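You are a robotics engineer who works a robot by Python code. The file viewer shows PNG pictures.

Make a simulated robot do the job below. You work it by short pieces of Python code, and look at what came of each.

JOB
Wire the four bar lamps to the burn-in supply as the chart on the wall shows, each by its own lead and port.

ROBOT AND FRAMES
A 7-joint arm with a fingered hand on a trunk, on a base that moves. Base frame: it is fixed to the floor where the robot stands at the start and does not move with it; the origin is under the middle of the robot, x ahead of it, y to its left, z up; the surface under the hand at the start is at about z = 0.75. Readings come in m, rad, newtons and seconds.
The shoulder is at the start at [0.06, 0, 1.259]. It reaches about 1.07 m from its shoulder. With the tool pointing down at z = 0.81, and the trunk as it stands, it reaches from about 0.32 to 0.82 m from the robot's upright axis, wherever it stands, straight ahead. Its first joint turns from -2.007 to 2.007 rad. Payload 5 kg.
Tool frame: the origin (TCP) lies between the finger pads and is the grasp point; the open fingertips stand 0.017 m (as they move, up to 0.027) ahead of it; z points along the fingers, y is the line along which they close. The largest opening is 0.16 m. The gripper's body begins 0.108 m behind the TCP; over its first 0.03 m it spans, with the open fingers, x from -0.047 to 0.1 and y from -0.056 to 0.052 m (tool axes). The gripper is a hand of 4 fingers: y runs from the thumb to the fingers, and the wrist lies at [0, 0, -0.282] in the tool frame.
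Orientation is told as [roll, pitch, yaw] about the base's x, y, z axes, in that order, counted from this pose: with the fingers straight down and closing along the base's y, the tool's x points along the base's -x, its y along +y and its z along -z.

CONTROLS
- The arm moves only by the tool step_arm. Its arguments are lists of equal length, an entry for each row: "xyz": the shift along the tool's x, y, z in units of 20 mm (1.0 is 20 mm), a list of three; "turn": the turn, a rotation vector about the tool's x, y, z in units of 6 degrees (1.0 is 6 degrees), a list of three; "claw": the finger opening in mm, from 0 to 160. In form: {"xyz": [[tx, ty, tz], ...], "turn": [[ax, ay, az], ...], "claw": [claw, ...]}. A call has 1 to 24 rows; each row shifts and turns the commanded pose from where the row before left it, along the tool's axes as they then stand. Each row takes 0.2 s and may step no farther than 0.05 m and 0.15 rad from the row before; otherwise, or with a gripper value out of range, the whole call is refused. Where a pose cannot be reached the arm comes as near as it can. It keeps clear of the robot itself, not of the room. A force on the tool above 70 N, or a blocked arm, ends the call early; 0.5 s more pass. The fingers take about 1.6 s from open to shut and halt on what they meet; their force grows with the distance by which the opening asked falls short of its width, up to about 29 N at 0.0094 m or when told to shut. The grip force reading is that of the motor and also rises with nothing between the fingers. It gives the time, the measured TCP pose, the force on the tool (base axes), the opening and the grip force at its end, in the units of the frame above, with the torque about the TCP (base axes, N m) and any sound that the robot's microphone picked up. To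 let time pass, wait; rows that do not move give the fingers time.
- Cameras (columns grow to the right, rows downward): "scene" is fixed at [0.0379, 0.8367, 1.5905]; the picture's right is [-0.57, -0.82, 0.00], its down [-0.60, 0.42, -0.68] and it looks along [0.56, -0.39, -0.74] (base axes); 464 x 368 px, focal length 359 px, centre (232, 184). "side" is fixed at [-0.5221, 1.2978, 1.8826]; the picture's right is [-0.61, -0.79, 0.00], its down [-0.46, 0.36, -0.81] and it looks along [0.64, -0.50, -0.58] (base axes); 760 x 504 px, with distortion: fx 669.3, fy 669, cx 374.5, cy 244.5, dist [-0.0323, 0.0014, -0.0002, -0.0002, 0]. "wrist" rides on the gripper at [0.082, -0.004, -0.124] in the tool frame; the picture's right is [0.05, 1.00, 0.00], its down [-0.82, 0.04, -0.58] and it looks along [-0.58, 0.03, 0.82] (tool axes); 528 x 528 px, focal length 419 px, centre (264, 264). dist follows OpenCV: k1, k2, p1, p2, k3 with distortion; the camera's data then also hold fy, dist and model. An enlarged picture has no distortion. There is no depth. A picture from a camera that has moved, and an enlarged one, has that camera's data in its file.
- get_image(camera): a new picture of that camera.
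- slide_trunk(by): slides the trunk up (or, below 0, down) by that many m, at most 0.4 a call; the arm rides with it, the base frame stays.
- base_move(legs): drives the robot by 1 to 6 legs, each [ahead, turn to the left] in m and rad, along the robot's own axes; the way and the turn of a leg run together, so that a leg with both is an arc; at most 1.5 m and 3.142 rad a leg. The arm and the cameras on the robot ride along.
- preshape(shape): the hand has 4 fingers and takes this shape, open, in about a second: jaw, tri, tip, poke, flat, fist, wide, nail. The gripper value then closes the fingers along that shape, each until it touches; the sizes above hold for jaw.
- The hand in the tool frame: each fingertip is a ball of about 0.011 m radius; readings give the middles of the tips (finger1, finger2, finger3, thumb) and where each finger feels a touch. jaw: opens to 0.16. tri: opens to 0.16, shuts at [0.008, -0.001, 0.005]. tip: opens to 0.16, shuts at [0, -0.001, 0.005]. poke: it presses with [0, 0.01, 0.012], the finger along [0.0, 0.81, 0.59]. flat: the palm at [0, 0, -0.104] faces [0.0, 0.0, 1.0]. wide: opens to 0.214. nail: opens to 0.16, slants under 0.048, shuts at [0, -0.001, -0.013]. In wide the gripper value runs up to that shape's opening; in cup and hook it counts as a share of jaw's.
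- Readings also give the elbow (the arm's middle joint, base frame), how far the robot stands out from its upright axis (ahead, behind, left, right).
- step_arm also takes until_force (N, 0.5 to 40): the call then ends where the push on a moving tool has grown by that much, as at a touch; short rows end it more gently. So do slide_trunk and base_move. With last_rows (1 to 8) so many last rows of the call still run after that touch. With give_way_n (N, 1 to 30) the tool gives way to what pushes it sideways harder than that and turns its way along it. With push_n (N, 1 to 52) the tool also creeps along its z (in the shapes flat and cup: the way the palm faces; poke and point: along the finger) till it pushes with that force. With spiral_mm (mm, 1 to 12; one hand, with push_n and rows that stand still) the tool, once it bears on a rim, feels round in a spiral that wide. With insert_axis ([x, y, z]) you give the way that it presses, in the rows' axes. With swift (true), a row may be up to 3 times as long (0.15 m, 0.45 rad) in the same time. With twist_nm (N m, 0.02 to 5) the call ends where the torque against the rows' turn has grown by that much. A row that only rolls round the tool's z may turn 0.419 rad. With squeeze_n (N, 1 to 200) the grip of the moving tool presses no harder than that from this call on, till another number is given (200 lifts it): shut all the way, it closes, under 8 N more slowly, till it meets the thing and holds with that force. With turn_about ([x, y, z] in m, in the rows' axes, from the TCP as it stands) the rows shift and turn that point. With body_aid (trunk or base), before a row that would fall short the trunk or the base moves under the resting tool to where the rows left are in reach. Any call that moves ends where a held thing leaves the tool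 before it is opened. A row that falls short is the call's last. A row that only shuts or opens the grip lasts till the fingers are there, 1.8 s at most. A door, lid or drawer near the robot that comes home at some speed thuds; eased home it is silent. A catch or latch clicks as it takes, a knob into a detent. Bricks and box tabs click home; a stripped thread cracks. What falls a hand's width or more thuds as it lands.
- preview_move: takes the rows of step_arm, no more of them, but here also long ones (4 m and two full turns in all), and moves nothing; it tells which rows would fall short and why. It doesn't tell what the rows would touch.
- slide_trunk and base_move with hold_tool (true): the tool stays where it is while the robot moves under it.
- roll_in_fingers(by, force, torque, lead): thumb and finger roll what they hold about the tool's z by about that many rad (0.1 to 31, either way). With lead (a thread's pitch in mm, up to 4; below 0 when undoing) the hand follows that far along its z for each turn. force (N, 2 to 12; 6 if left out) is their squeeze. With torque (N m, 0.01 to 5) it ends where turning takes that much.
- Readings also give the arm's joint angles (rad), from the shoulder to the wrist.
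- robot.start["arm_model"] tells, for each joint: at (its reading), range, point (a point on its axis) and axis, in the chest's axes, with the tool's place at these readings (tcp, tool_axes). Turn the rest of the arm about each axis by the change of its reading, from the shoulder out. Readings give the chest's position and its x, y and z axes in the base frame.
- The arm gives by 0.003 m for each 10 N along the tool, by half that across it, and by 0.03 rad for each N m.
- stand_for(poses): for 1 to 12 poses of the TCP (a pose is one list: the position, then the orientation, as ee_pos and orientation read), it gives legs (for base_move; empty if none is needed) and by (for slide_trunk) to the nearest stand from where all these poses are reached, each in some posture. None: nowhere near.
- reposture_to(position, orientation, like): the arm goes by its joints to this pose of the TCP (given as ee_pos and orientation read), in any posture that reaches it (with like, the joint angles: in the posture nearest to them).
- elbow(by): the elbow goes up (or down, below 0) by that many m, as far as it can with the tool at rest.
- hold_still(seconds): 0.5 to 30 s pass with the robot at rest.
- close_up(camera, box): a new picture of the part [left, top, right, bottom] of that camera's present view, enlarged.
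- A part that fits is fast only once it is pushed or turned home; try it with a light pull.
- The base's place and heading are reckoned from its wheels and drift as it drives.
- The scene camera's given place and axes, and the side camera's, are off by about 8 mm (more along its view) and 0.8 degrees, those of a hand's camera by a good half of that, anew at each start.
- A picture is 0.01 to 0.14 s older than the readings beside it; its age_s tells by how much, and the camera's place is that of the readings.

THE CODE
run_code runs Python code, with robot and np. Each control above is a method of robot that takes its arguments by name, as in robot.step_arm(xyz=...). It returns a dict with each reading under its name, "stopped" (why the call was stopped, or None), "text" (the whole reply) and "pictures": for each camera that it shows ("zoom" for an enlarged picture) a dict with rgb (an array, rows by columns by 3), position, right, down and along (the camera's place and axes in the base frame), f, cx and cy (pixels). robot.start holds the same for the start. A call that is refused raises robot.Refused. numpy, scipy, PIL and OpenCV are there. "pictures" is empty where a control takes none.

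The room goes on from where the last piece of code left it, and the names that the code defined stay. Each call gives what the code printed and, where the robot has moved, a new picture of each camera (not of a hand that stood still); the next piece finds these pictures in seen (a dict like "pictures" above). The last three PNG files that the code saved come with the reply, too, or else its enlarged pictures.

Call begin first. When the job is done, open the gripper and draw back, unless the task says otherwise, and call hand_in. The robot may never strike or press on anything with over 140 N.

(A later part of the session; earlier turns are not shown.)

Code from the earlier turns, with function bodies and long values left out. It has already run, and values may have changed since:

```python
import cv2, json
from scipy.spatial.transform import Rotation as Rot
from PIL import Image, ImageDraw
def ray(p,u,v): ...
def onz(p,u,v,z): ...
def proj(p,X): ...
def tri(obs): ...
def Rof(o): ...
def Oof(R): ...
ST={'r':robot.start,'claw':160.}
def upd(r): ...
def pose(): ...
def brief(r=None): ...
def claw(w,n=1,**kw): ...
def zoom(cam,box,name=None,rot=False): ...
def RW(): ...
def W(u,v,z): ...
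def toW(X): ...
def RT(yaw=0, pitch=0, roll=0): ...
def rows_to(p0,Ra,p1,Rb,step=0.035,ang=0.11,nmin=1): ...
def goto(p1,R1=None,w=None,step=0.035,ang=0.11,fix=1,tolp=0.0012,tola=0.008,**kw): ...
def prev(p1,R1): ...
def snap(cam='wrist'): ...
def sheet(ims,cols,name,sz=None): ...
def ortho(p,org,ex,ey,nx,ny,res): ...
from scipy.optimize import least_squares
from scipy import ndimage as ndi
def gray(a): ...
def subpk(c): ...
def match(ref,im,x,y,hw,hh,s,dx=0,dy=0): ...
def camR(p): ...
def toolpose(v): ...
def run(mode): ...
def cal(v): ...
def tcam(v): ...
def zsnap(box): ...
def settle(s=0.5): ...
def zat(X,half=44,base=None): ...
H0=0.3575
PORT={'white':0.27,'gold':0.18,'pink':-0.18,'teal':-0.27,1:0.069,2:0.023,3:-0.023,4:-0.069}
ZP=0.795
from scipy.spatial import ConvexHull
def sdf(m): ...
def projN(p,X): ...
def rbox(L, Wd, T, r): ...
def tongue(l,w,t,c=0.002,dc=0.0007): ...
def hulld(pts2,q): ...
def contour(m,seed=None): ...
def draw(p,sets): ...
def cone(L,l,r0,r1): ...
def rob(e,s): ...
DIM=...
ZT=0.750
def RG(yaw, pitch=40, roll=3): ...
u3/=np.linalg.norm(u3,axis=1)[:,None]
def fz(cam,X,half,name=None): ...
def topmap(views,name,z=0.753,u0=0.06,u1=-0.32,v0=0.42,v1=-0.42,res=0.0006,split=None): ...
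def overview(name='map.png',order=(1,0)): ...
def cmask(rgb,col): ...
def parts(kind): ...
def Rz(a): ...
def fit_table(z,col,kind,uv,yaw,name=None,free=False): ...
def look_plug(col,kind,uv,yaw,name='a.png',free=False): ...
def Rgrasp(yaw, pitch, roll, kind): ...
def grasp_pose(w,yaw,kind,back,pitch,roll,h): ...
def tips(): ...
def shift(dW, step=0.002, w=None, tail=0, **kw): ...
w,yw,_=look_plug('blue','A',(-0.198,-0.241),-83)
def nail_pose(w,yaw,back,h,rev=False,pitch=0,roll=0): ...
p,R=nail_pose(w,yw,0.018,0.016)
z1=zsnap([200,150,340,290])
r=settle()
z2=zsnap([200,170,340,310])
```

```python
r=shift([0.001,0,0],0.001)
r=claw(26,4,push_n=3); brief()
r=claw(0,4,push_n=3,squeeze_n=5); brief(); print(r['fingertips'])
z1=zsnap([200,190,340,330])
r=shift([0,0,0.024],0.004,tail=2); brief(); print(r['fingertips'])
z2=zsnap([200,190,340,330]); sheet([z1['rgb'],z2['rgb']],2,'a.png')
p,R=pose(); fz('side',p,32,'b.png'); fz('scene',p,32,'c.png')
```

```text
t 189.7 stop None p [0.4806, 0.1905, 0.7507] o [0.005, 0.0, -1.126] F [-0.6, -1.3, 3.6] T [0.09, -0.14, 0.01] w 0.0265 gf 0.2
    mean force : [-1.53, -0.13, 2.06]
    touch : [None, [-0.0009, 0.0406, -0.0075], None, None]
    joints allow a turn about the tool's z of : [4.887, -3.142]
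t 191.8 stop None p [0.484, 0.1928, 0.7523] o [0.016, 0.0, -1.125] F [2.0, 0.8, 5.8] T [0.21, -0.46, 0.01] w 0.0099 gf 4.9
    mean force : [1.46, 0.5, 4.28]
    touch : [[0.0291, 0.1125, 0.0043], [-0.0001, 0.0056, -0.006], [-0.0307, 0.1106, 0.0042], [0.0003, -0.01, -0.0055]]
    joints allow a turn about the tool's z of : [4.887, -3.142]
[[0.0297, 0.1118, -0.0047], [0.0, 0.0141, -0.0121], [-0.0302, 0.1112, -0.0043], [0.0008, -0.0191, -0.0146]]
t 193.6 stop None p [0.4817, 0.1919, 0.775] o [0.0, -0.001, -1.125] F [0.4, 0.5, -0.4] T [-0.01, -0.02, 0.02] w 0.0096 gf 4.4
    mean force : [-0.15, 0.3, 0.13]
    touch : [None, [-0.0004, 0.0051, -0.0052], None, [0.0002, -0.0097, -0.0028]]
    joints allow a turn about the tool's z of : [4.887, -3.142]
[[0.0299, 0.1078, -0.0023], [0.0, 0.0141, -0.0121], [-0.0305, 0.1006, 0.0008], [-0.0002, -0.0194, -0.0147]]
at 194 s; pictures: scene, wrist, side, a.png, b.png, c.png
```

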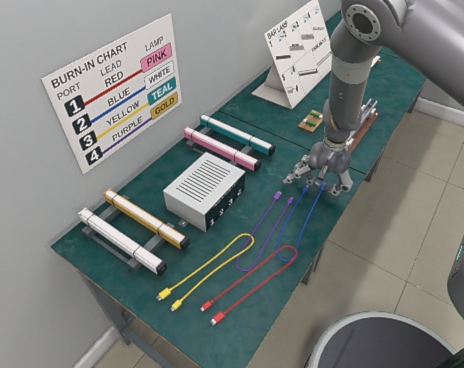

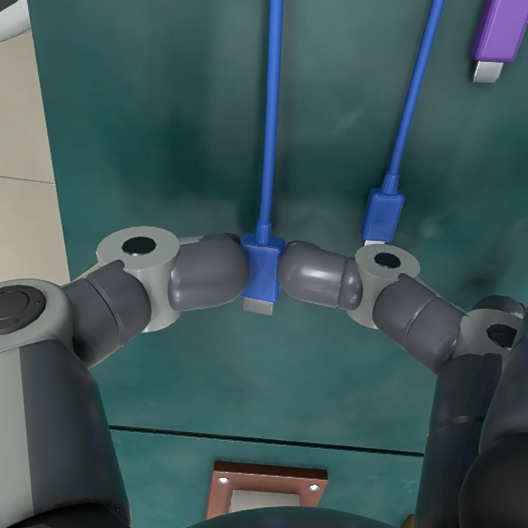

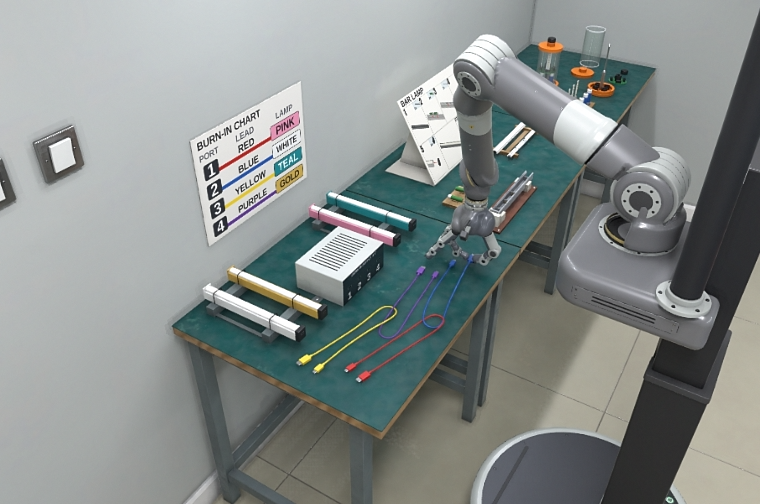

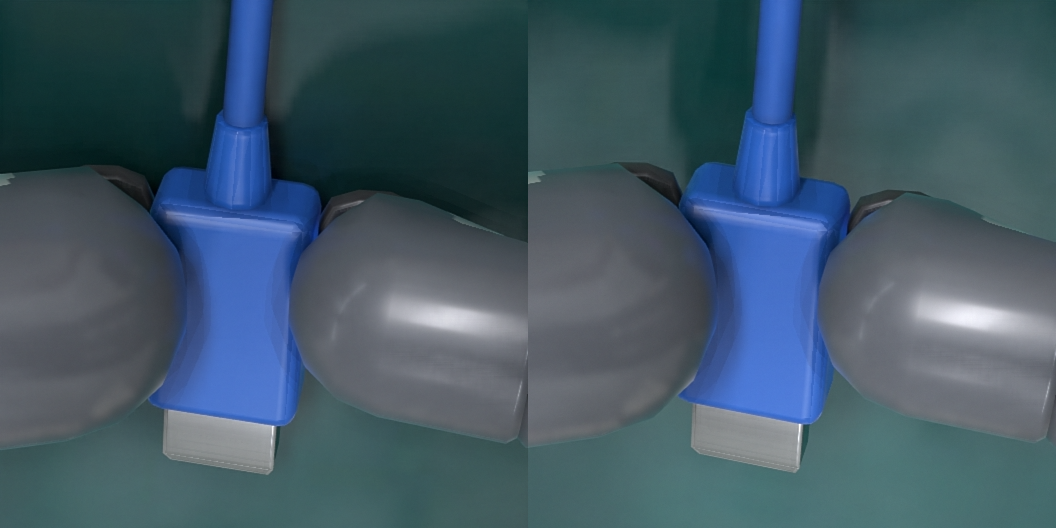

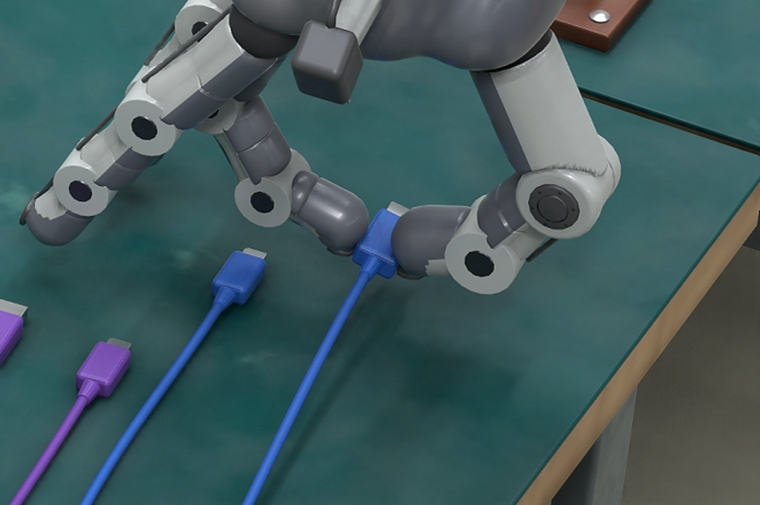

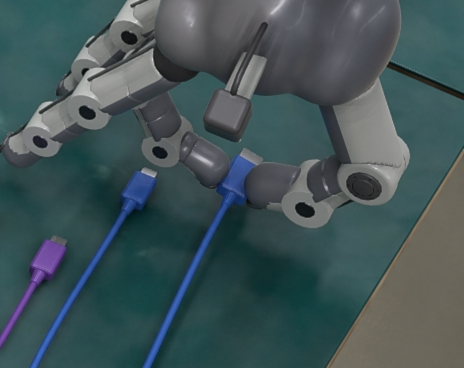

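```python
RP0=np.diag([-1.,1,-1])   # plug axes in the tool frame when level and pointing along tool -x
def edge_fit(cam,kind,p,R,balls,iters=(14,10,7,5,4,3,3),sig_p=(0.004,0.004,0.002),sig_r=(0.3,0.3,0.3),useT=True):
    B,K,T=parts(kind); img=cv2.GaussianBlur(cv2.cvtColor(cam['rgb'],cv2.COLOR_RGB2LAB).astype(np.float32),(0,0),0.9)
    img=img*np.array([1,1.5,1.5],np.float32)
    pp,Rp=p.copy(),R.copy(); N=img.shape[0]
    occ=[projN(cam,c+r*u3) for c,r in balls]
    for s in iters:
        P2={k:projN(cam,X@R.T+p) for k,X in (('B',B),('K',K),('T',T))}
        rear=(R.T@(cam['position']-p))[0]<-0.012
        X3=[];NN=[];Q=[]
        for k,X in (('B',B),('K',K),('T',T)):
            if k=='T' and not useT: continue
            q=P2[k]; hv=ConvexHull(q).vertices
            for a,b in zip(hv,np.roll(hv,-1)):
                d=q[b]-q[a]; L=np.linalg.norm(d)
                if L<2: continue
                if k=='K' and abs(X[a,0]-X[b,0])<0.004: continue
                n=np.array([d[1],-d[0]])/L; m=max(1,int(L/4))
                for t in (np.arange(m)+0.5)/m:
                    X3.append(X[a]+(X[b]-X[a])*t); NN.append(n); Q.append((k,q[a]+d*t))
        X3=np.array(X3);NN=np.array(NN);ks=np.array([k for k,_ in Q]);q=np.array([x for _,x in Q])
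        ok=(q.min(1)>s+3)&(q.max(1)<N-s-3)
        for o in occ: ok&=hulld(o,q)>s*0.5+3
        dB=hulld(P2['B'],q); dK=hulld(P2['K'],q); dT=hulld(P2['T'],q)
        if rear: ok&=~((ks=='B')&(dK<5))&~((ks=='T')&(dB<3))&~((ks=='K')&(dB<3))
        else: ok&=~((ks=='B')&(dT<3))&~((ks=='K')&(dB<3))&~((ks=='T')&(dB<3))
        X3,NN,q,ks=X3[ok],NN[ok],q[ok],ks[ok]
        ts=np.arange(-s-1,s+1.01,0.5); S_=q[:,None]+NN[:,None]*ts[None,:,None]-0.5
        pr=cv2.remap(img,S_[...,0].astype(np.float32),S_[...,1].astype(np.float32),cv2.INTER_LINEAR)
        g=np.linalg.norm(pr[:,4:]-pr[:,:-4],axis=2); tt=ts[2:-2]
        gi=np.argmax(g*np.exp(-(tt/(1.6*s))**2),1); gm=g[np.arange(len(g)),gi]
        tgt=q+NN*tt[gi][:,None]; wgt=np.clip(gm/15,0,1)
        def f(x):
            Rn=R@Rot.from_rotvec(x[3:]).as_matrix(); pn=p+x[:3]
            e=((projN(cam,X3@Rn.T+pn)-tgt)*NN).sum(1)
            return np.r_[wgt*rob(e,max(1,s/3))/1.5,(pn-pp)/np.array(sig_p),Rot.from_matrix(Rp.T@Rn).as_rotvec()/np.array(sig_r)]
        so=least_squares(f,np.zeros(6),x_scale=[.001]*3+[.03]*3); p=p+so.x[:3]; R=R@Rot.from_rotvec(so.x[3:]).as_matrix()
    im=draw(cam,[(B@R.T+p,(0,255,0)),(K@R.T+p,(0,255,0)),(T@R.T+p,(255,0,255))])
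    e=so.fun[:-6]; sd=np.sqrt(np.diag(np.linalg.inv(so.jac.T@so.jac)))
    return p,R,im,float(np.mean(e**2)),sd
def inhand(kind,p0,R0_,name='a.png',box=(195,180,345,330),multi=True,**kw):
    z=tcam(zsnap(box)); ft=np.array(ST['r']['fingertips'])
    balls=[(ft[1],0.0115),(ft[3],0.0135),(ft[1]+[0,-0.003,0.007],0.007),(ft[3]+[0,0.004,0.008],0.008),(ft[1]+[0,0.012,-0.002],0.011),(ft[3]+[0,-0.012,-0.002],0.013)]
    res_=[]
    for dr in ((0,-10,10) if multi else (0,)):
        for dx in ((0,-0.0015,0.0015) if multi else (0,)):
            res_.append(edge_fit(z,kind,np.array(p0)+[dx,0,0],R0_@Rot.from_euler('x',dr,degrees=True).as_matrix(),balls,**kw))
    p,R,im,c,sd=min(res_,key=lambda t:t[3])
    ang=Rot.from_matrix(RP0.T@R).as_euler('ZYX',degrees=True)
    tip=p+R@[DIM[kind]['tl'],0,0]
    print('in hand: front',p*1000,'tip',tip*1000,'yaw,pitch(down+),roll(left up+)',ang,'cost %.2f'%c,'sd',sd[:3]*1000,np.degrees(sd[3:]))
    if name: sheet([z['rgb'],im],2,name)
    return p,R
ph,Rh=inhand('A',[-0.018,-0.002,-0.003],RP0)
```

```text
in hand: front [-16.5422  -2.1934  -6.4637] tip [-25.5148  -2.1812  -5.7614] yaw,pitch(down+),roll(left up+) [ 0.0777  4.475  11.8582] cost 0.23 sd [0.3892 0.0559 0.4524] [0.497  0.3898 0.1423]
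at 194 s; pictures: a.png
```

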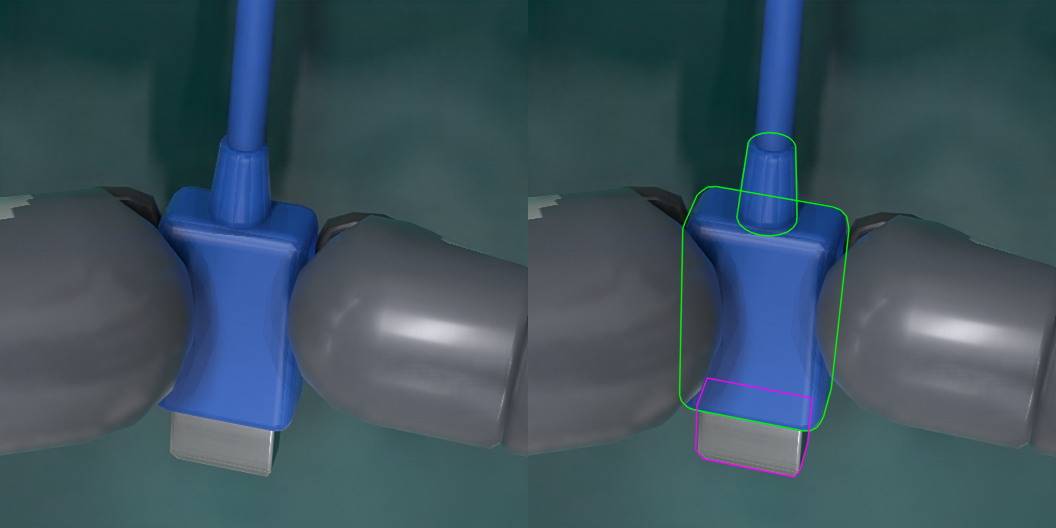

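```python
r=shift([0,0,-0.006],0.003)
ims=[]
for wv,sq in [(7,200),(3,200),(0,200),(7,200),(0,2)]:
    r=claw(wv,5,squeeze_n=sq); print(wv,sq,r['stopped'],r['grip_width'],r['gripper_force'],r['fingertips'],r.get('touch'))
    if r['gripper_force']<0.5: break
    ph,Rh=inhand('A',ph,Rh,name='t.png',multi=False); ims.append(np.array(Image.open('t.png'))[:,528:])
sheet(ims,3,'a.png')
```

```text
7 200 None 0.0078 2.2 [[0.0296, 0.1099, -0.0046], [0.0, 0.0143, -0.0111], [-0.0299, 0.1099, -0.0047], [-0.0004, -0.0183, -0.0146]] [None, [-0.0004, 0.0052, -0.006], None, [-0.0003, -0.0104, -0.0018]]
in hand: front [-15.7268  -2.2978  -6.7146] tip [-24.6932  -2.3843  -5.9434] yaw,pitch(down+),roll(left up+) [-0.5527  4.9152  9.9473] cost 0.21 sd [0.4018 0.0647 0.4681] [0.5409 0.3873 0.1561]
3 200 None 0.0037 29.3 [[0.0296, 0.0958, 0.0035], [-0.0003, 0.0129, -0.0106], [-0.0303, 0.0954, 0.0045], [0.0003, -0.0181, -0.0127]] [None, [0.0003, 0.0053, -0.0011], None, [-0.0003, -0.0105, -0.0009]]
in hand: front [-15.3702  -2.6773  -6.3019] tip [-24.3325  -2.7813  -5.4853] yaw,pitch(down+),roll(left up+) [-0.6649  5.206  10.485 ] cost 0.17 sd [0.3989 0.0683 0.4669] [0.5466 0.3892 0.1657]
0 200 None 0.0037 29.1 [[0.0297, 0.0951, 0.0034], [-0.0003, 0.0129, -0.0106], [-0.0303, 0.0954, 0.0045], [0.0003, -0.0181, -0.0127]] [None, [0.0001, 0.0054, -0.001], None, [0.0001, -0.0106, -0.0011]]
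in hand: front [-15.4429  -2.6745  -6.2133] tip [-24.4056  -2.7769  -5.4011] yaw,pitch(down+),roll(left up+) [-0.6542  5.1773 10.5233] cost 0.17 sd [0.4002 0.0683 0.468 ] [0.5478 0.3875 0.1653]
7 200 None 0.0078 0.0 [[0.0302, 0.1242, -0.0137], [-0.0004, 0.0131, -0.0114], [-0.0298, 0.1231, -0.0129], [0.0004, -0.0172, -0.0138]] None
at 200 s; pictures: scene, wrist, side, t.png, a.png
```

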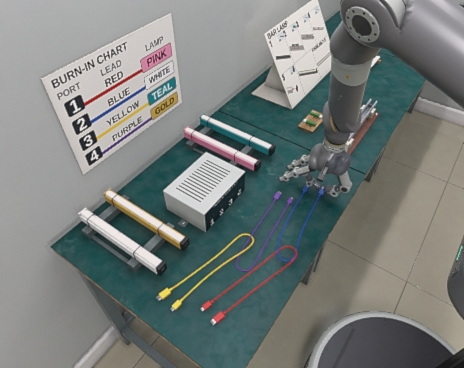

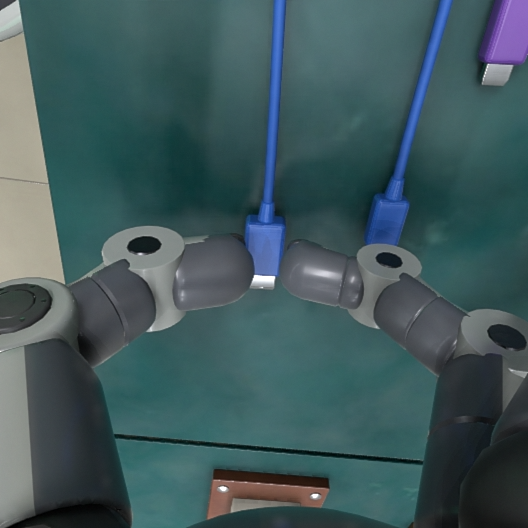

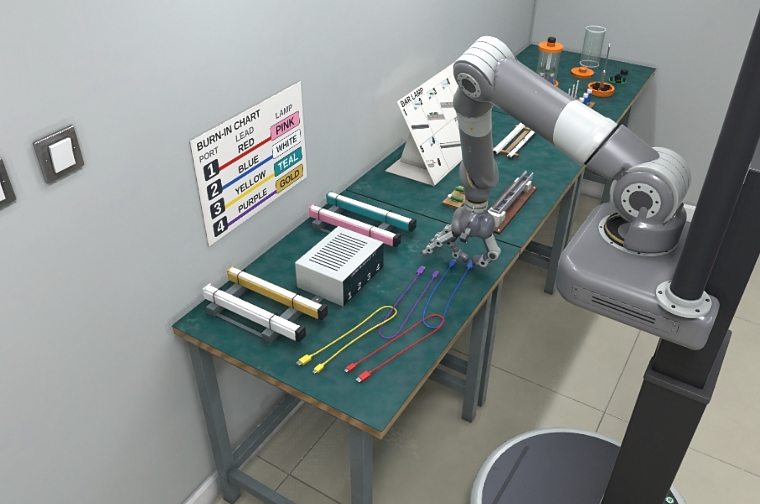

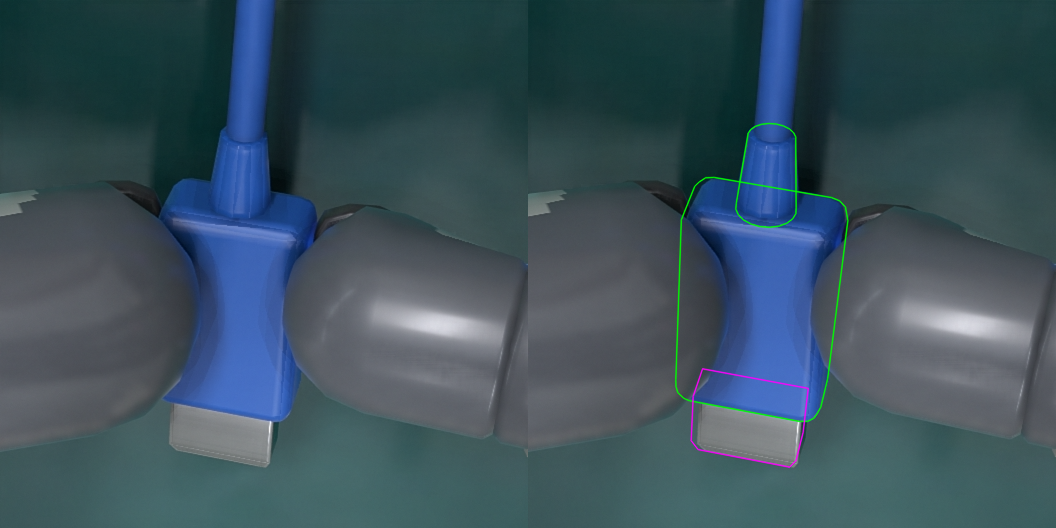

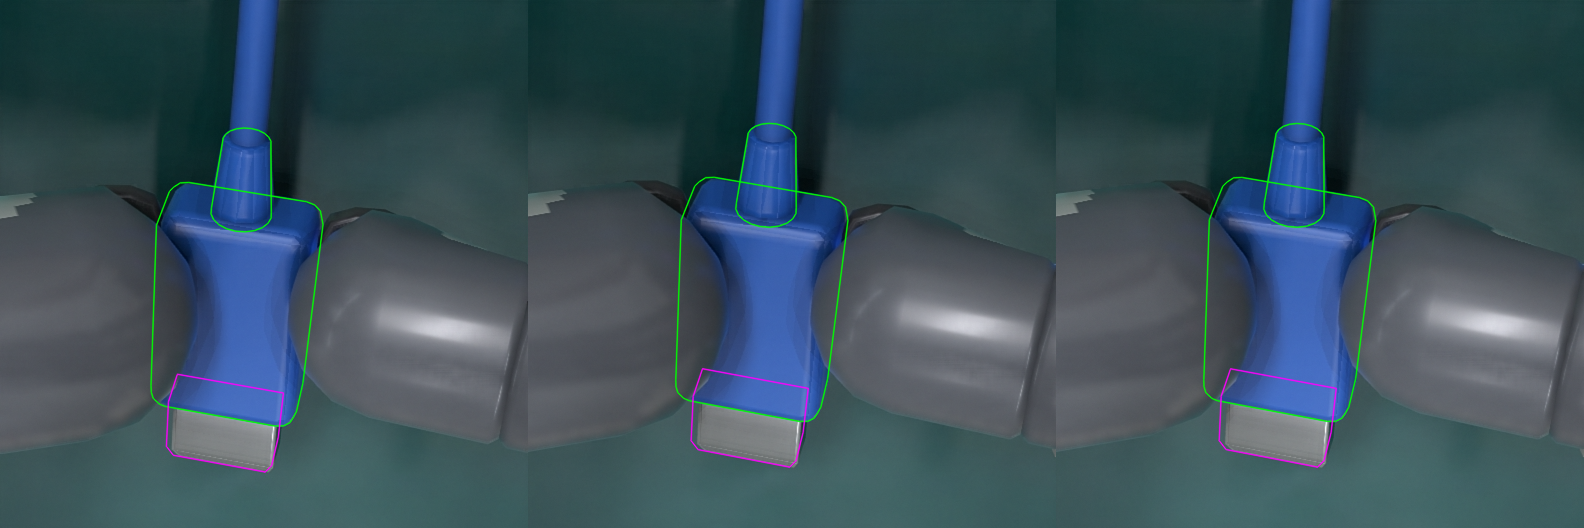

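```python
r=claw(30,2); r=shift([0,0,-0.008],0.004); settle()
def table_in_tool(z,w,yaw,kind):
    tp,tR=z['tpm'],z['tRm']; return tR.T@(W(w[0],w[1],ZT+DIM[kind]['T']/2)-tp),tR.T@Rz(H0+np.radians(yaw))
w,yw,_=look_plug('blue','A',(-0.203,-0.239),-85)
z=cal(zsnap([195,165,345,315])); pt,Rt=table_in_tool(z,w,yw,'A'); print(pt*1000,Rot.from_matrix(RP0.T@Rt).as_euler('ZYX',degrees=True))
ph,Rh=inhand('A',pt,Rt,name='b.png',box=(195,165,345,315),multi=False,sig_p=(0.01,0.01,0.01))
print((ph-pt)*1000)
wc,ywc,_=look_plug('blue','C',(-0.157,-0.222),-87,'c.png')
```

```text
blue A front at [-0.2024 -0.2418  0.7543] yaw -86.0 tilt [-0.0002  0.    ] inliers 213 / 337
[-21.0273  -1.9565   5.217 ] [-1.0247  0.0456 -0.0225]
in hand: front [-20.9706  -1.9173   5.3615] tip [-29.9669  -2.0532   5.5826] yaw,pitch(down+),roll(left up+) [-0.8658  1.4075 -0.5381] cost 0.23 sd [0.1976 0.0382 0.2507] [0.6797 0.3046 0.1013]
[0.0566 0.0392 0.1445]
blue C front at [-0.1563 -0.2212  0.7535] yaw -86.5 tilt [ 0. -0.] inliers 112 / 298
at 203 s; pictures: scene, wrist, side, a.png, b.png, c.png
```

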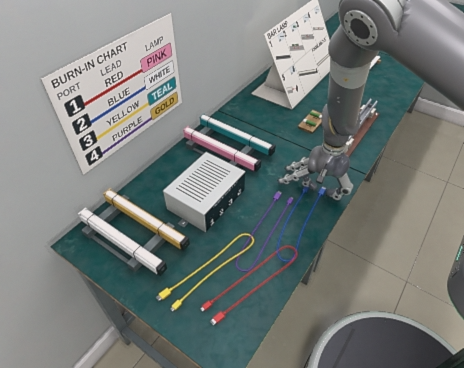

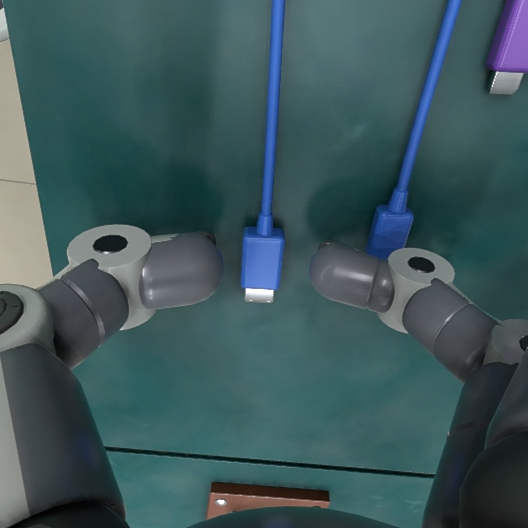

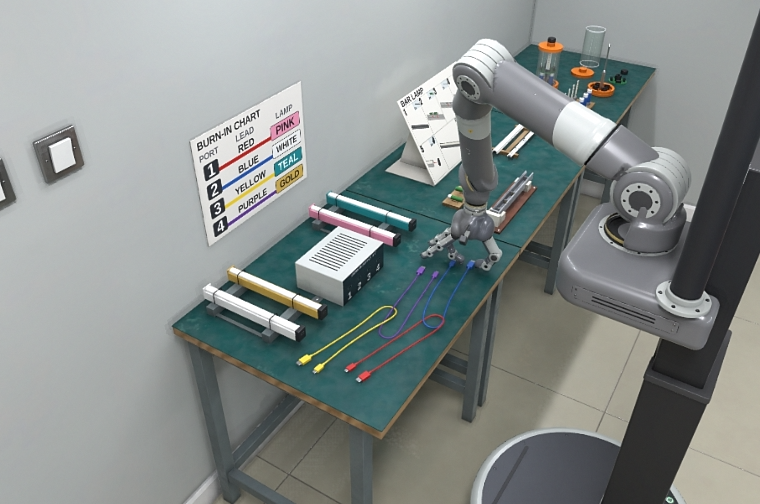

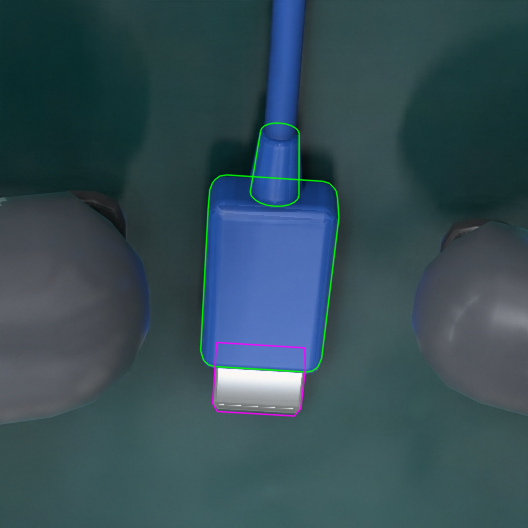

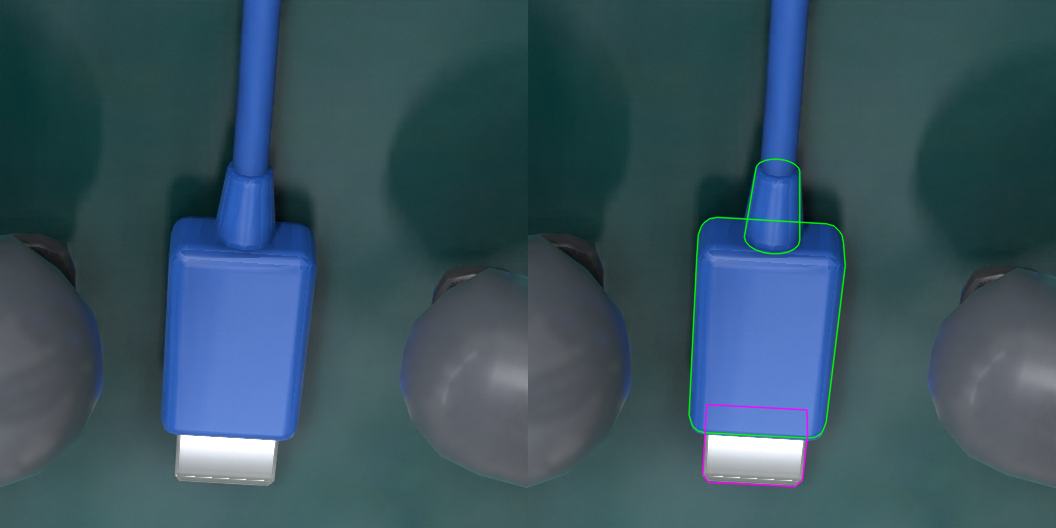

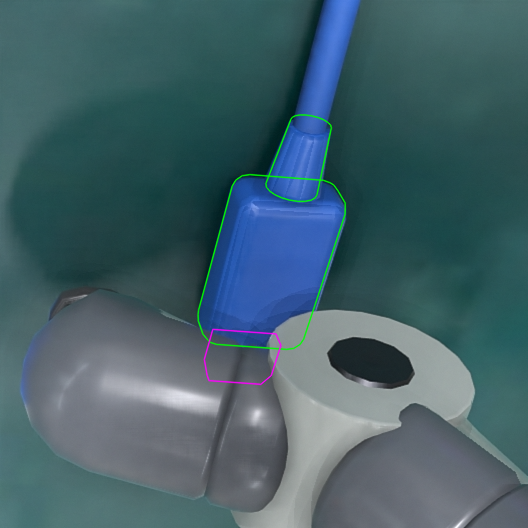

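```python
def nail_pose(w,yaw,back,h,rev=False,pitch=0,roll=0):
    R=RG(yaw+(180 if rev else 0),pitch,roll)
    c=W(w[0],w[1],ZT+h)+Rz(H0+np.radians(yaw))@[-back,0,0]
    return c-R@np.array([0,-0.002,0.0]),R
def nail_down(w,yaw,kind,back,rev=False,roll=5,pitch=0,op=None):
    op=op or DIM[kind]['W']*1000+8
    p,R=nail_pose(w,yaw,back,0.012,rev,pitch,roll); r=goto(p,R,w=op,step=0.015,fix=2,tolp=0.0009); assert not r['stopped']
    p0,_=pose(); r=shift([0,0,-(p0[2]-ZT-0.006)],0.003)
    r=shift([0,0,-0.009],0.00075,until_force=2.5); r=settle(); brief()
def nail_close(sq=5,lift=0.016,push=3):
    r=claw(ST['claw'],3,push_n=push); brief()
    r=claw(0,3,push_n=push,squeeze_n=sq); brief(); print(r['fingertips'])
    r=shift([0,0,lift],0.004,tail=1); brief()
    return r
nail_down(w,yw,'A',0.020,roll=5); z1=zsnap([195,180,345,330])
nail_close()
ph,Rh=inhand('A',[-0.019,-0.002,-0.003],RP0,name='a.png',sig_p=(0.004,0.004,0.001))
r=claw(0,5,squeeze_n=200); brief(); print(r['fingertips'])
ph,Rh=inhand('A',[-0.019,-0.002,-0.003],RP0,name='b.png',sig_p=(0.004,0.004,0.001))
```

```text
t 209.6 stop None p [0.4819, 0.1915, 0.7511] o [0.089, -0.004, -1.14] F [1.4, 0.0, 1.4] T [0.01, 0.02, 0.01] w 0.0238 gf 0.0
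    mean force : [0.44, 0.02, 0.99]
    touch : [None, None, None, [-0.0004, -0.0258, -0.0024]]
t 210.3 stop None p [0.4819, 0.1915, 0.751] o [0.089, -0.004, -1.14] F [-0.3, 0.0, 3.1] T [-0.04, 0.05, 0.02] w 0.0238 gf 0.1
    mean force : [0.38, 0.29, 2.2]
    touch : [None, None, None, [0.0, -0.0257, -0.0024]]
    joints allow a turn about the tool's z of : [5.061, -3.491]
t 212.1 stop None p [0.4829, 0.1917, 0.7495] o [0.089, -0.004, -1.14] F [0.7, 0.6, 2.5] T [-0.04, 0.02, -0.02] w 0.0104 gf 5.0
    mean force : [-0.13, -0.12, 1.87]
    touch : [None, [0.0006, 0.0067, -0.0077], None, [-0.0002, -0.0106, -0.0085]]
    joints allow a turn about the tool's z of : [5.061, -3.491]
[[0.0299, 0.1075, -0.0008], [-0.0002, 0.0142, -0.0118], [-0.0301, 0.1073, -0.0011], [-0.0004, -0.0192, -0.0141]]
t 213.2 stop None p [0.482, 0.1914, 0.7643] o [0.089, 0.005, -1.14] F [-0.5, 1.1, 0.0] T [0.01, -0.01, -0.03] w 0.0091 gf 5.4
    touch : [None, [-0.0008, 0.0064, -0.0032], None, [-0.0012, -0.0104, -0.0036]]
    joints allow a turn about the tool's z of : [5.061, -3.316]
in hand: front [-18.3803  -2.0492  -4.7858] tip [-27.3658  -2.0156  -4.277 ] yaw,pitch(down+),roll(left up+) [  0.2145   3.2408 -12.3661] cost 0.25 sd [0.3921 0.0423 0.4624] [0.5729 0.4336 0.1384]
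t 214.7 stop None p [0.4821, 0.1913, 0.7641] o [0.087, 0.005, -1.14] F [-0.2, -0.3, -0.5] T [-0.01, -0.03, -0.02] w 0.0058 gf 21.7
    mean force : [-0.17, 0.22, -0.12]
    touch : [None, [-0.001, 0.0071, -0.0009], None, [-0.0005, -0.0091, -0.0026]]
    joints allow a turn about the tool's z of : [5.061, -3.316]
[[0.0299, 0.104, -0.0006], [-0.0004, 0.014, -0.0106], [-0.0306, 0.1045, 0.0004], [-0.001, -0.0181, -0.0144]]
in hand: front [-17.7854  -1.8982  -4.695 ] tip [-26.7654  -1.8729  -4.0956] yaw,pitch(down+),roll(left up+) [  0.1612   3.8187 -13.1846] cost 0.22 sd [0.3785 0.047  0.4456] [0.5477 0.385  0.1384]
at 215 s; pictures: scene, wrist, side, a.png, b.png
```

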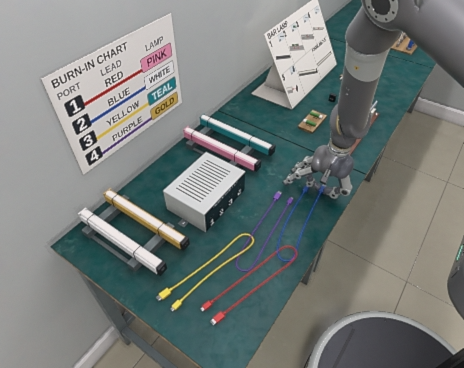

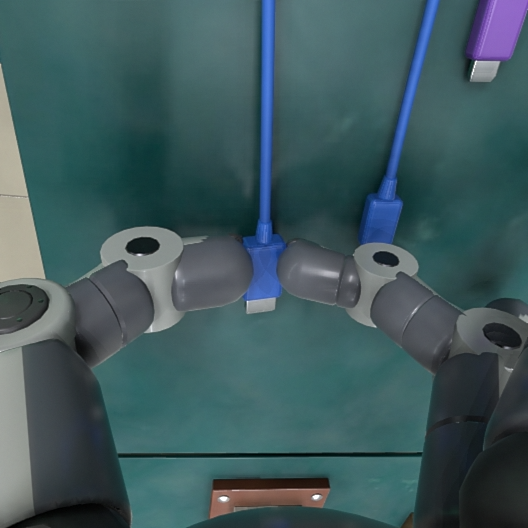

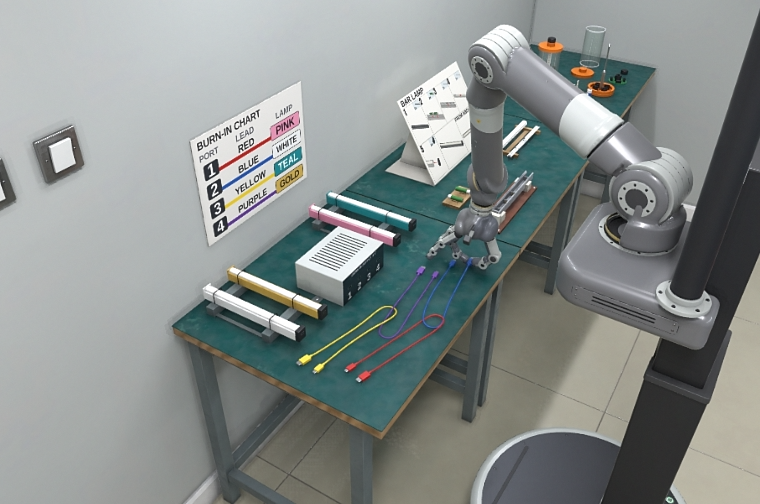

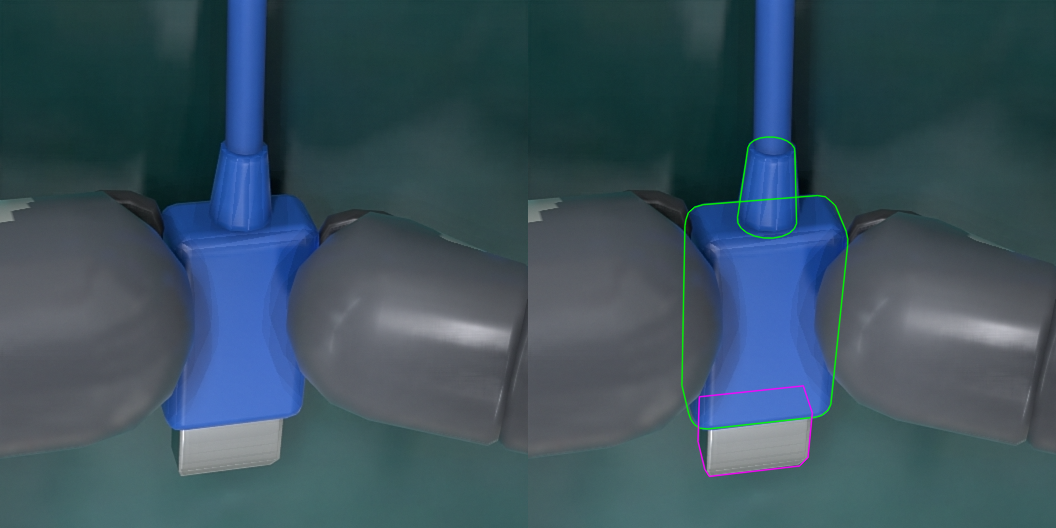

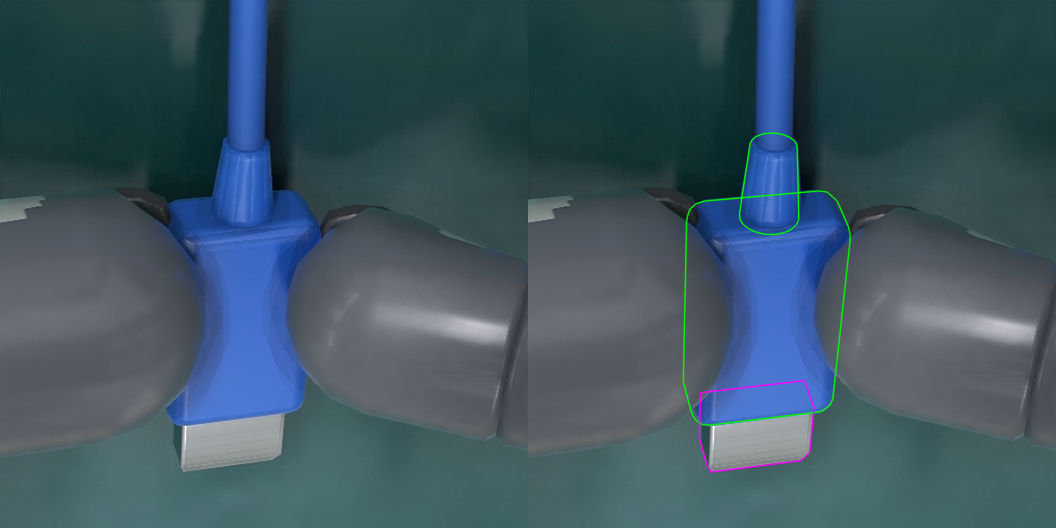

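```python
HLD=dict(kind='A',p=ph.copy(),R=Rh.copy())
def hand_for(tipW,yaw=0,pitch=0,roll=0):
    Rp=Rot.from_euler('ZYX',[H0+np.radians(yaw),np.radians(pitch),np.radians(roll)]).as_matrix()
    R=Rp@HLD['R'].T; tip=HLD['p']+HLD['R']@[DIM[HLD['kind']]['tl'],0,0]
    return W(*tipW)-R@tip,R
def plug_now():
    p,R=pose(); tip=HLD['p']+HLD['R']@[DIM[HLD['kind']]['tl'],0,0]
    e=Rot.from_matrix(RW().T@R@HLD['R']).as_euler('ZYX',degrees=True)
    return toW(p+R@tip),e
def carry(wps,step=0.02,ang=0.09):
    for t,y in wps:
        r=goto(*hand_for(t,y),fix=0,step=step,ang=ang)
        print(plug_now(),'F',r['contact_force'],'w',r['grip_width'],r['gripper_force'],np.array(r['joint angles']))
        if r['stopped']: return False
    return True
ok=carry([((-0.195,-0.235,0.82),-86),((-0.135,-0.16,0.855),-58),((-0.075,-0.065,0.855),-28),((-0.04,0.03,0.835),0),((-0.03,0.03,0.797),0)])
settle(); print(tips())
ph,Rh=inhand('A',HLD['p'],HLD['R'],name='a.png',sig_p=(0.004,0.004,0.001),multi=False)
fz('side',W(-0.02,0.05,0.80),45,'b.png'); fz('scene',W(-0.02,0.05,0.80),45,'c.png')
```

```text
(array([-0.1976, -0.2338,  0.8217]), array([-86.2598,  -0.158 ,   0.0094])) F [-0.2, -0.9, -0.5] w 0.0052 29.0 [ 0.133  0.918 -0.333  2.133  1.892  0.367 -2.45 ]
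(array([-0.1328, -0.1602,  0.856 ]), array([-58.0519,  -0.1059,   0.2962])) F [0.2, -0.5, 0.5] w 0.0052 29.0 [ 0.117  0.834 -0.227  2.072  1.377  0.342 -2.344]
(array([-0.075 , -0.064 ,  0.8527]), array([-28.0084,   0.2481,  -0.2693])) F [0.0, 0.5, -0.8] w 0.0048 29.0 [-0.03   0.887 -0.23   1.916  0.96   0.485 -2.344]
(array([-0.0387,  0.0279,  0.8342]), array([-0.1942, -0.2746,  0.1216])) F [-0.4, -0.2, -0.7] w 0.0048 28.9 [-0.122  0.984 -0.195  1.733  0.716  0.613 -2.508]
(array([-0.0277,  0.0317,  0.7989]), array([ 0.4176,  0.1315, -0.157 ])) F [-0.7, 0.0, -1.1] w 0.0048 28.7 [-0.117  1.079 -0.182  1.646  0.709  0.604 -2.492]
[[-0.0844  0.129   0.8088]
 [-0.0547  0.0461  0.807 ]
 [-0.0243  0.128   0.8118]
 [-0.0559  0.0154  0.8034]]
in hand: front [-17.5059  -1.7634  -4.6852] tip [-26.4851  -1.7435  -4.0736] yaw,pitch(down+),roll(left up+) [  0.1267   3.8966 -11.0198] cost 0.13 sd [0.493  0.0508 0.5534] [0.586  0.6309 0.1569]
at 222 s; pictures: scene, wrist, side, a.png, b.png, c.png
```

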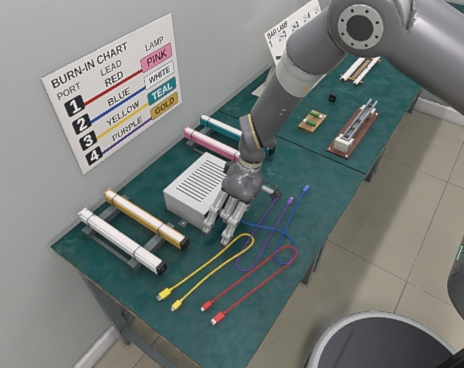

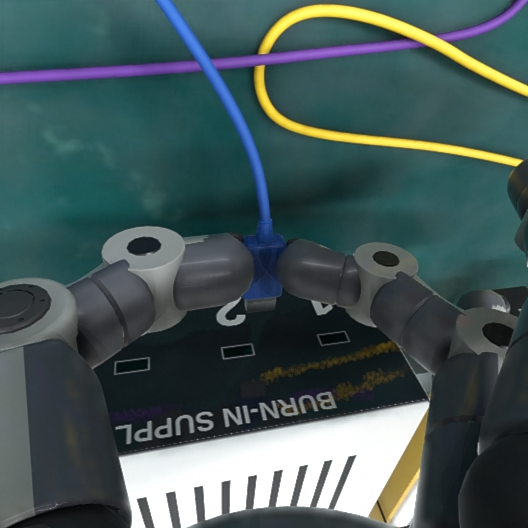

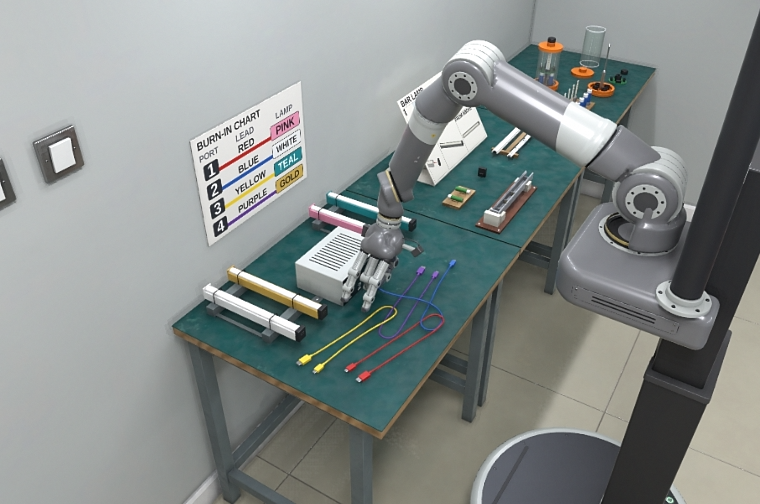

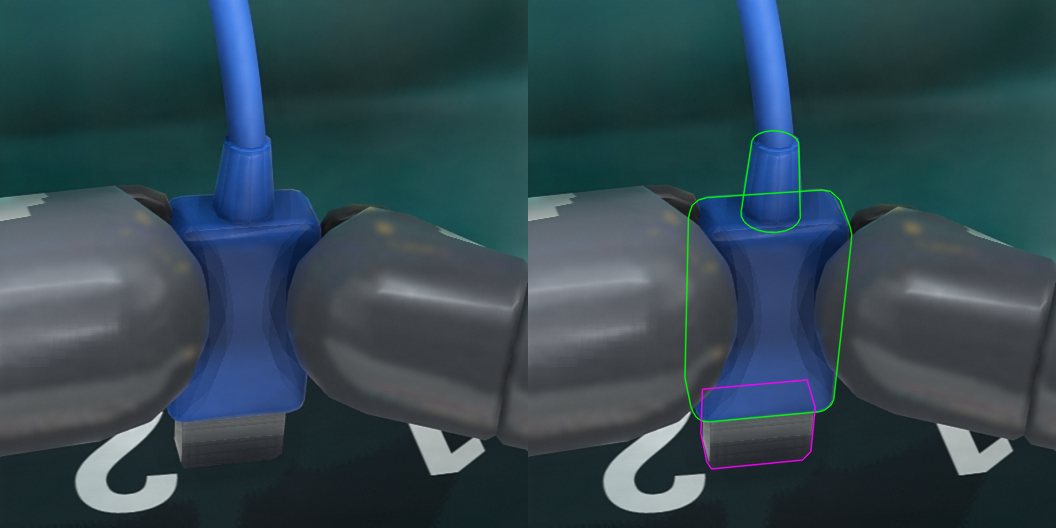

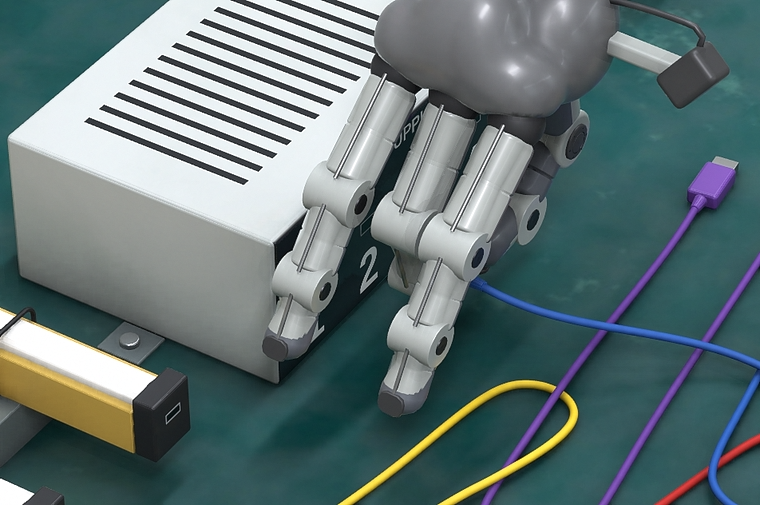

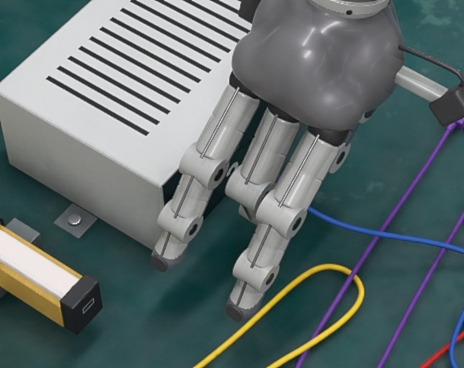

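```python
from scipy.optimize import minimize
def port_pts(n,m=14):
    a,b=(0.0138/2,0.0063/2) if isinstance(n,int) else (0.0102/2,0.0044/2)
    t=np.linspace(-1,1,m); s=np.linspace(-1,1,m//2)
    vz=np.vstack([np.c_[a*t,0*t+b],np.c_[a*t,0*t-b],np.c_[0*s+a,b*s],np.c_[0*s-a,b*s]])
    return np.array([W(0,PORT[n]+v,ZP+z) for v,z in vz])
def port_fit(z,names,rng=0.004):
    X=np.vstack([port_pts(n) for n in names]); g=gray(z['rgb'])
    sc=z['f']/np.linalg.norm(X.mean(0)-z['position'])/1000
    k=int(sc*1.6)|1; th=cv2.morphologyEx(g,cv2.MORPH_TOPHAT,cv2.getStructuringElement(cv2.MORPH_ELLIPSE,(k+2,k+2)))
    def score(d,im):
        q=projN(z,X+RW()@d)-0.5; return ndi.map_coordinates(im,[q[:,1],q[:,0]],order=1).mean()
    im=cv2.GaussianBlur(np.minimum(th,60),(0,0),sc*0.3)
    best=max(((score(np.array([0,a,b]),im),a,b) for a in np.arange(-rng,rng,0.0003) for b in np.arange(-rng*1.5,rng*1.5,0.0003)))
    im=cv2.GaussianBlur(np.minimum(th,60),(0,0),sc*0.2)
    s=minimize(lambda d:-score(d/1000,im)+0.5*d[0]**2,np.array([0,best[1],best[2]])*1000,method='Nelder-Mead',options=dict(initial_simplex=np.array([0,best[1],best[2]])*1000+np.vstack([np.zeros(3),0.3*np.eye(3)]),xatol=0.01,fatol=0.01))
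    return s.x/1000,-s.fun
def aim(n,others=(),name='a.png',refit=True,box=None,**kw):
    settle(); kind=HLD['kind']
    if refit:
        HLD['p'],HLD['R']=inhand(kind,HLD['p'],HLD['R'],name='t.png',sig_p=(0.003,0.003,0.0007),multi=False,**kw); left=np.array(Image.open('t.png'))[:,528:]
    z=cal(zsnap(box or [150,200,390,440])); d,s=port_fit(z,[n]+list(others))
    tp=z['tpm']-RW()@d; tR=z['tRm']
    tip=toW(tp+tR@(HLD['p']+HLD['R']@[DIM[kind]['tl'],0,0])); e=Rot.from_matrix(RW().T@tR@HLD['R']).as_euler('ZYX',degrees=True)
    err=tip-[0,PORT[n],ZP]
    print('port shift',d*1000,'score %.1f'%s,'tip rel. port (mm)',err*1000,'ypr',e)
    im=z['rgb'].copy()
    for m in [n]+list(others):
        for q in projN(z,port_pts(m)+RW()@d): cv2.circle(im,(int(q[0]),int(q[1])),1,(255,0,0),-1)
    sheet([left,im] if refit else [im],2 if refit else 1,name)
    return err,e
def nudge(dW,dypr=(0,0,0),step=0.003,tail=0,**kw):
    # move the plug's tip by dW (work axes) and turn it about its tip by dypr (deg), relative to the commanded pose
    p,R=pose(); tip=HLD['p']+HLD['R']@[DIM[HLD['kind']]['tl'],0,0]
    dR=RW()@Rot.from_euler('ZYX',dypr,degrees=True).as_matrix()@RW().T
    R1=dR@R; p1=p+R@tip+RW()@np.array(dW,float)-R1@tip
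    xyz,turn=rows_to(p,R,p1,R1,step,0.02); xyz+=[[0,0,0]]*tail; turn+=[[0,0,0]]*tail
    return upd(robot.step_arm(xyz=xyz,turn=turn,claw=[ST['claw']]*len(xyz),**kw))
HLD['p'],HLD['R']=ph,Rh
err,e=aim(2,(1,3),box=[100,190,370,460])
r=nudge(np.array([-0.007,0.007,0])-err,-e,until_force=4); brief(); print(tips())
err,e=aim(2,(1,3),name='b.png',box=[100,190,390,480]); brief()
```

```text
in hand: front [-17.4724  -1.7654  -4.7084] tip [-26.4505  -1.7446  -4.0815] yaw,pitch(down+),roll(left up+) [  0.1326   3.9944 -10.9287] cost 0.13 sd [0.3878 0.0471 0.4307] [0.5546 0.5082 0.1388]
port shift [ 0.1826  1.3278 -0.0212] score 50.4 tip rel. port (mm) [-29.0733   7.804    3.337 ] ypr [0.4179 0.3462 2.1959]
t 225.2 stop None p [0.5477, 0.4881, 0.7891] o [0.192, -0.067, 0.342] F [0.0, -0.2, -1.3] T [-0.01, -0.01, -0.01] w 0.0048 gf 29.1
    touch : [None, [-0.0013, 0.007, -0.0022], None, [-0.0006, -0.0096, -0.0028]]
    joints allow a turn about the tool's z of : [5.934, -1.745]
[[-0.0659  0.1287  0.8008]
 [-0.0368  0.0456  0.8022]
 [-0.0059  0.1273  0.8042]
 [-0.0382  0.0148  0.7997]]
in hand: front [-16.7859  -1.8766  -5.4936] tip [-25.76    -1.8631  -4.8115] yaw,pitch(down+),roll(left up+) [  0.0861   4.3469 -10.5455] cost 0.21 sd [0.3534 0.0518 0.414 ] [0.549  0.3743 0.1294]
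port shift [ 0.4036  0.4211 -0.6223] score 26.7 tip rel. port (mm) [-11.5257   6.9731   1.0289] ypr [0.0046 0.5542 0.341 ]
t 225.7 stop None p [0.5475, 0.4876, 0.7889] o [0.19, -0.065, 0.342] F [0.3, -0.1, 0.8] T [0.02, 0.01, 0.01] w 0.0048 gf 28.6
    mean force : [-0.01, 0.07, -0.22]
    touch : [None, [-0.0006, 0.0075, -0.0012], None, [-0.0011, -0.0089, -0.0032]]
at 226 s; pictures: scene, wrist, side, a.png, t.png, b.png
```

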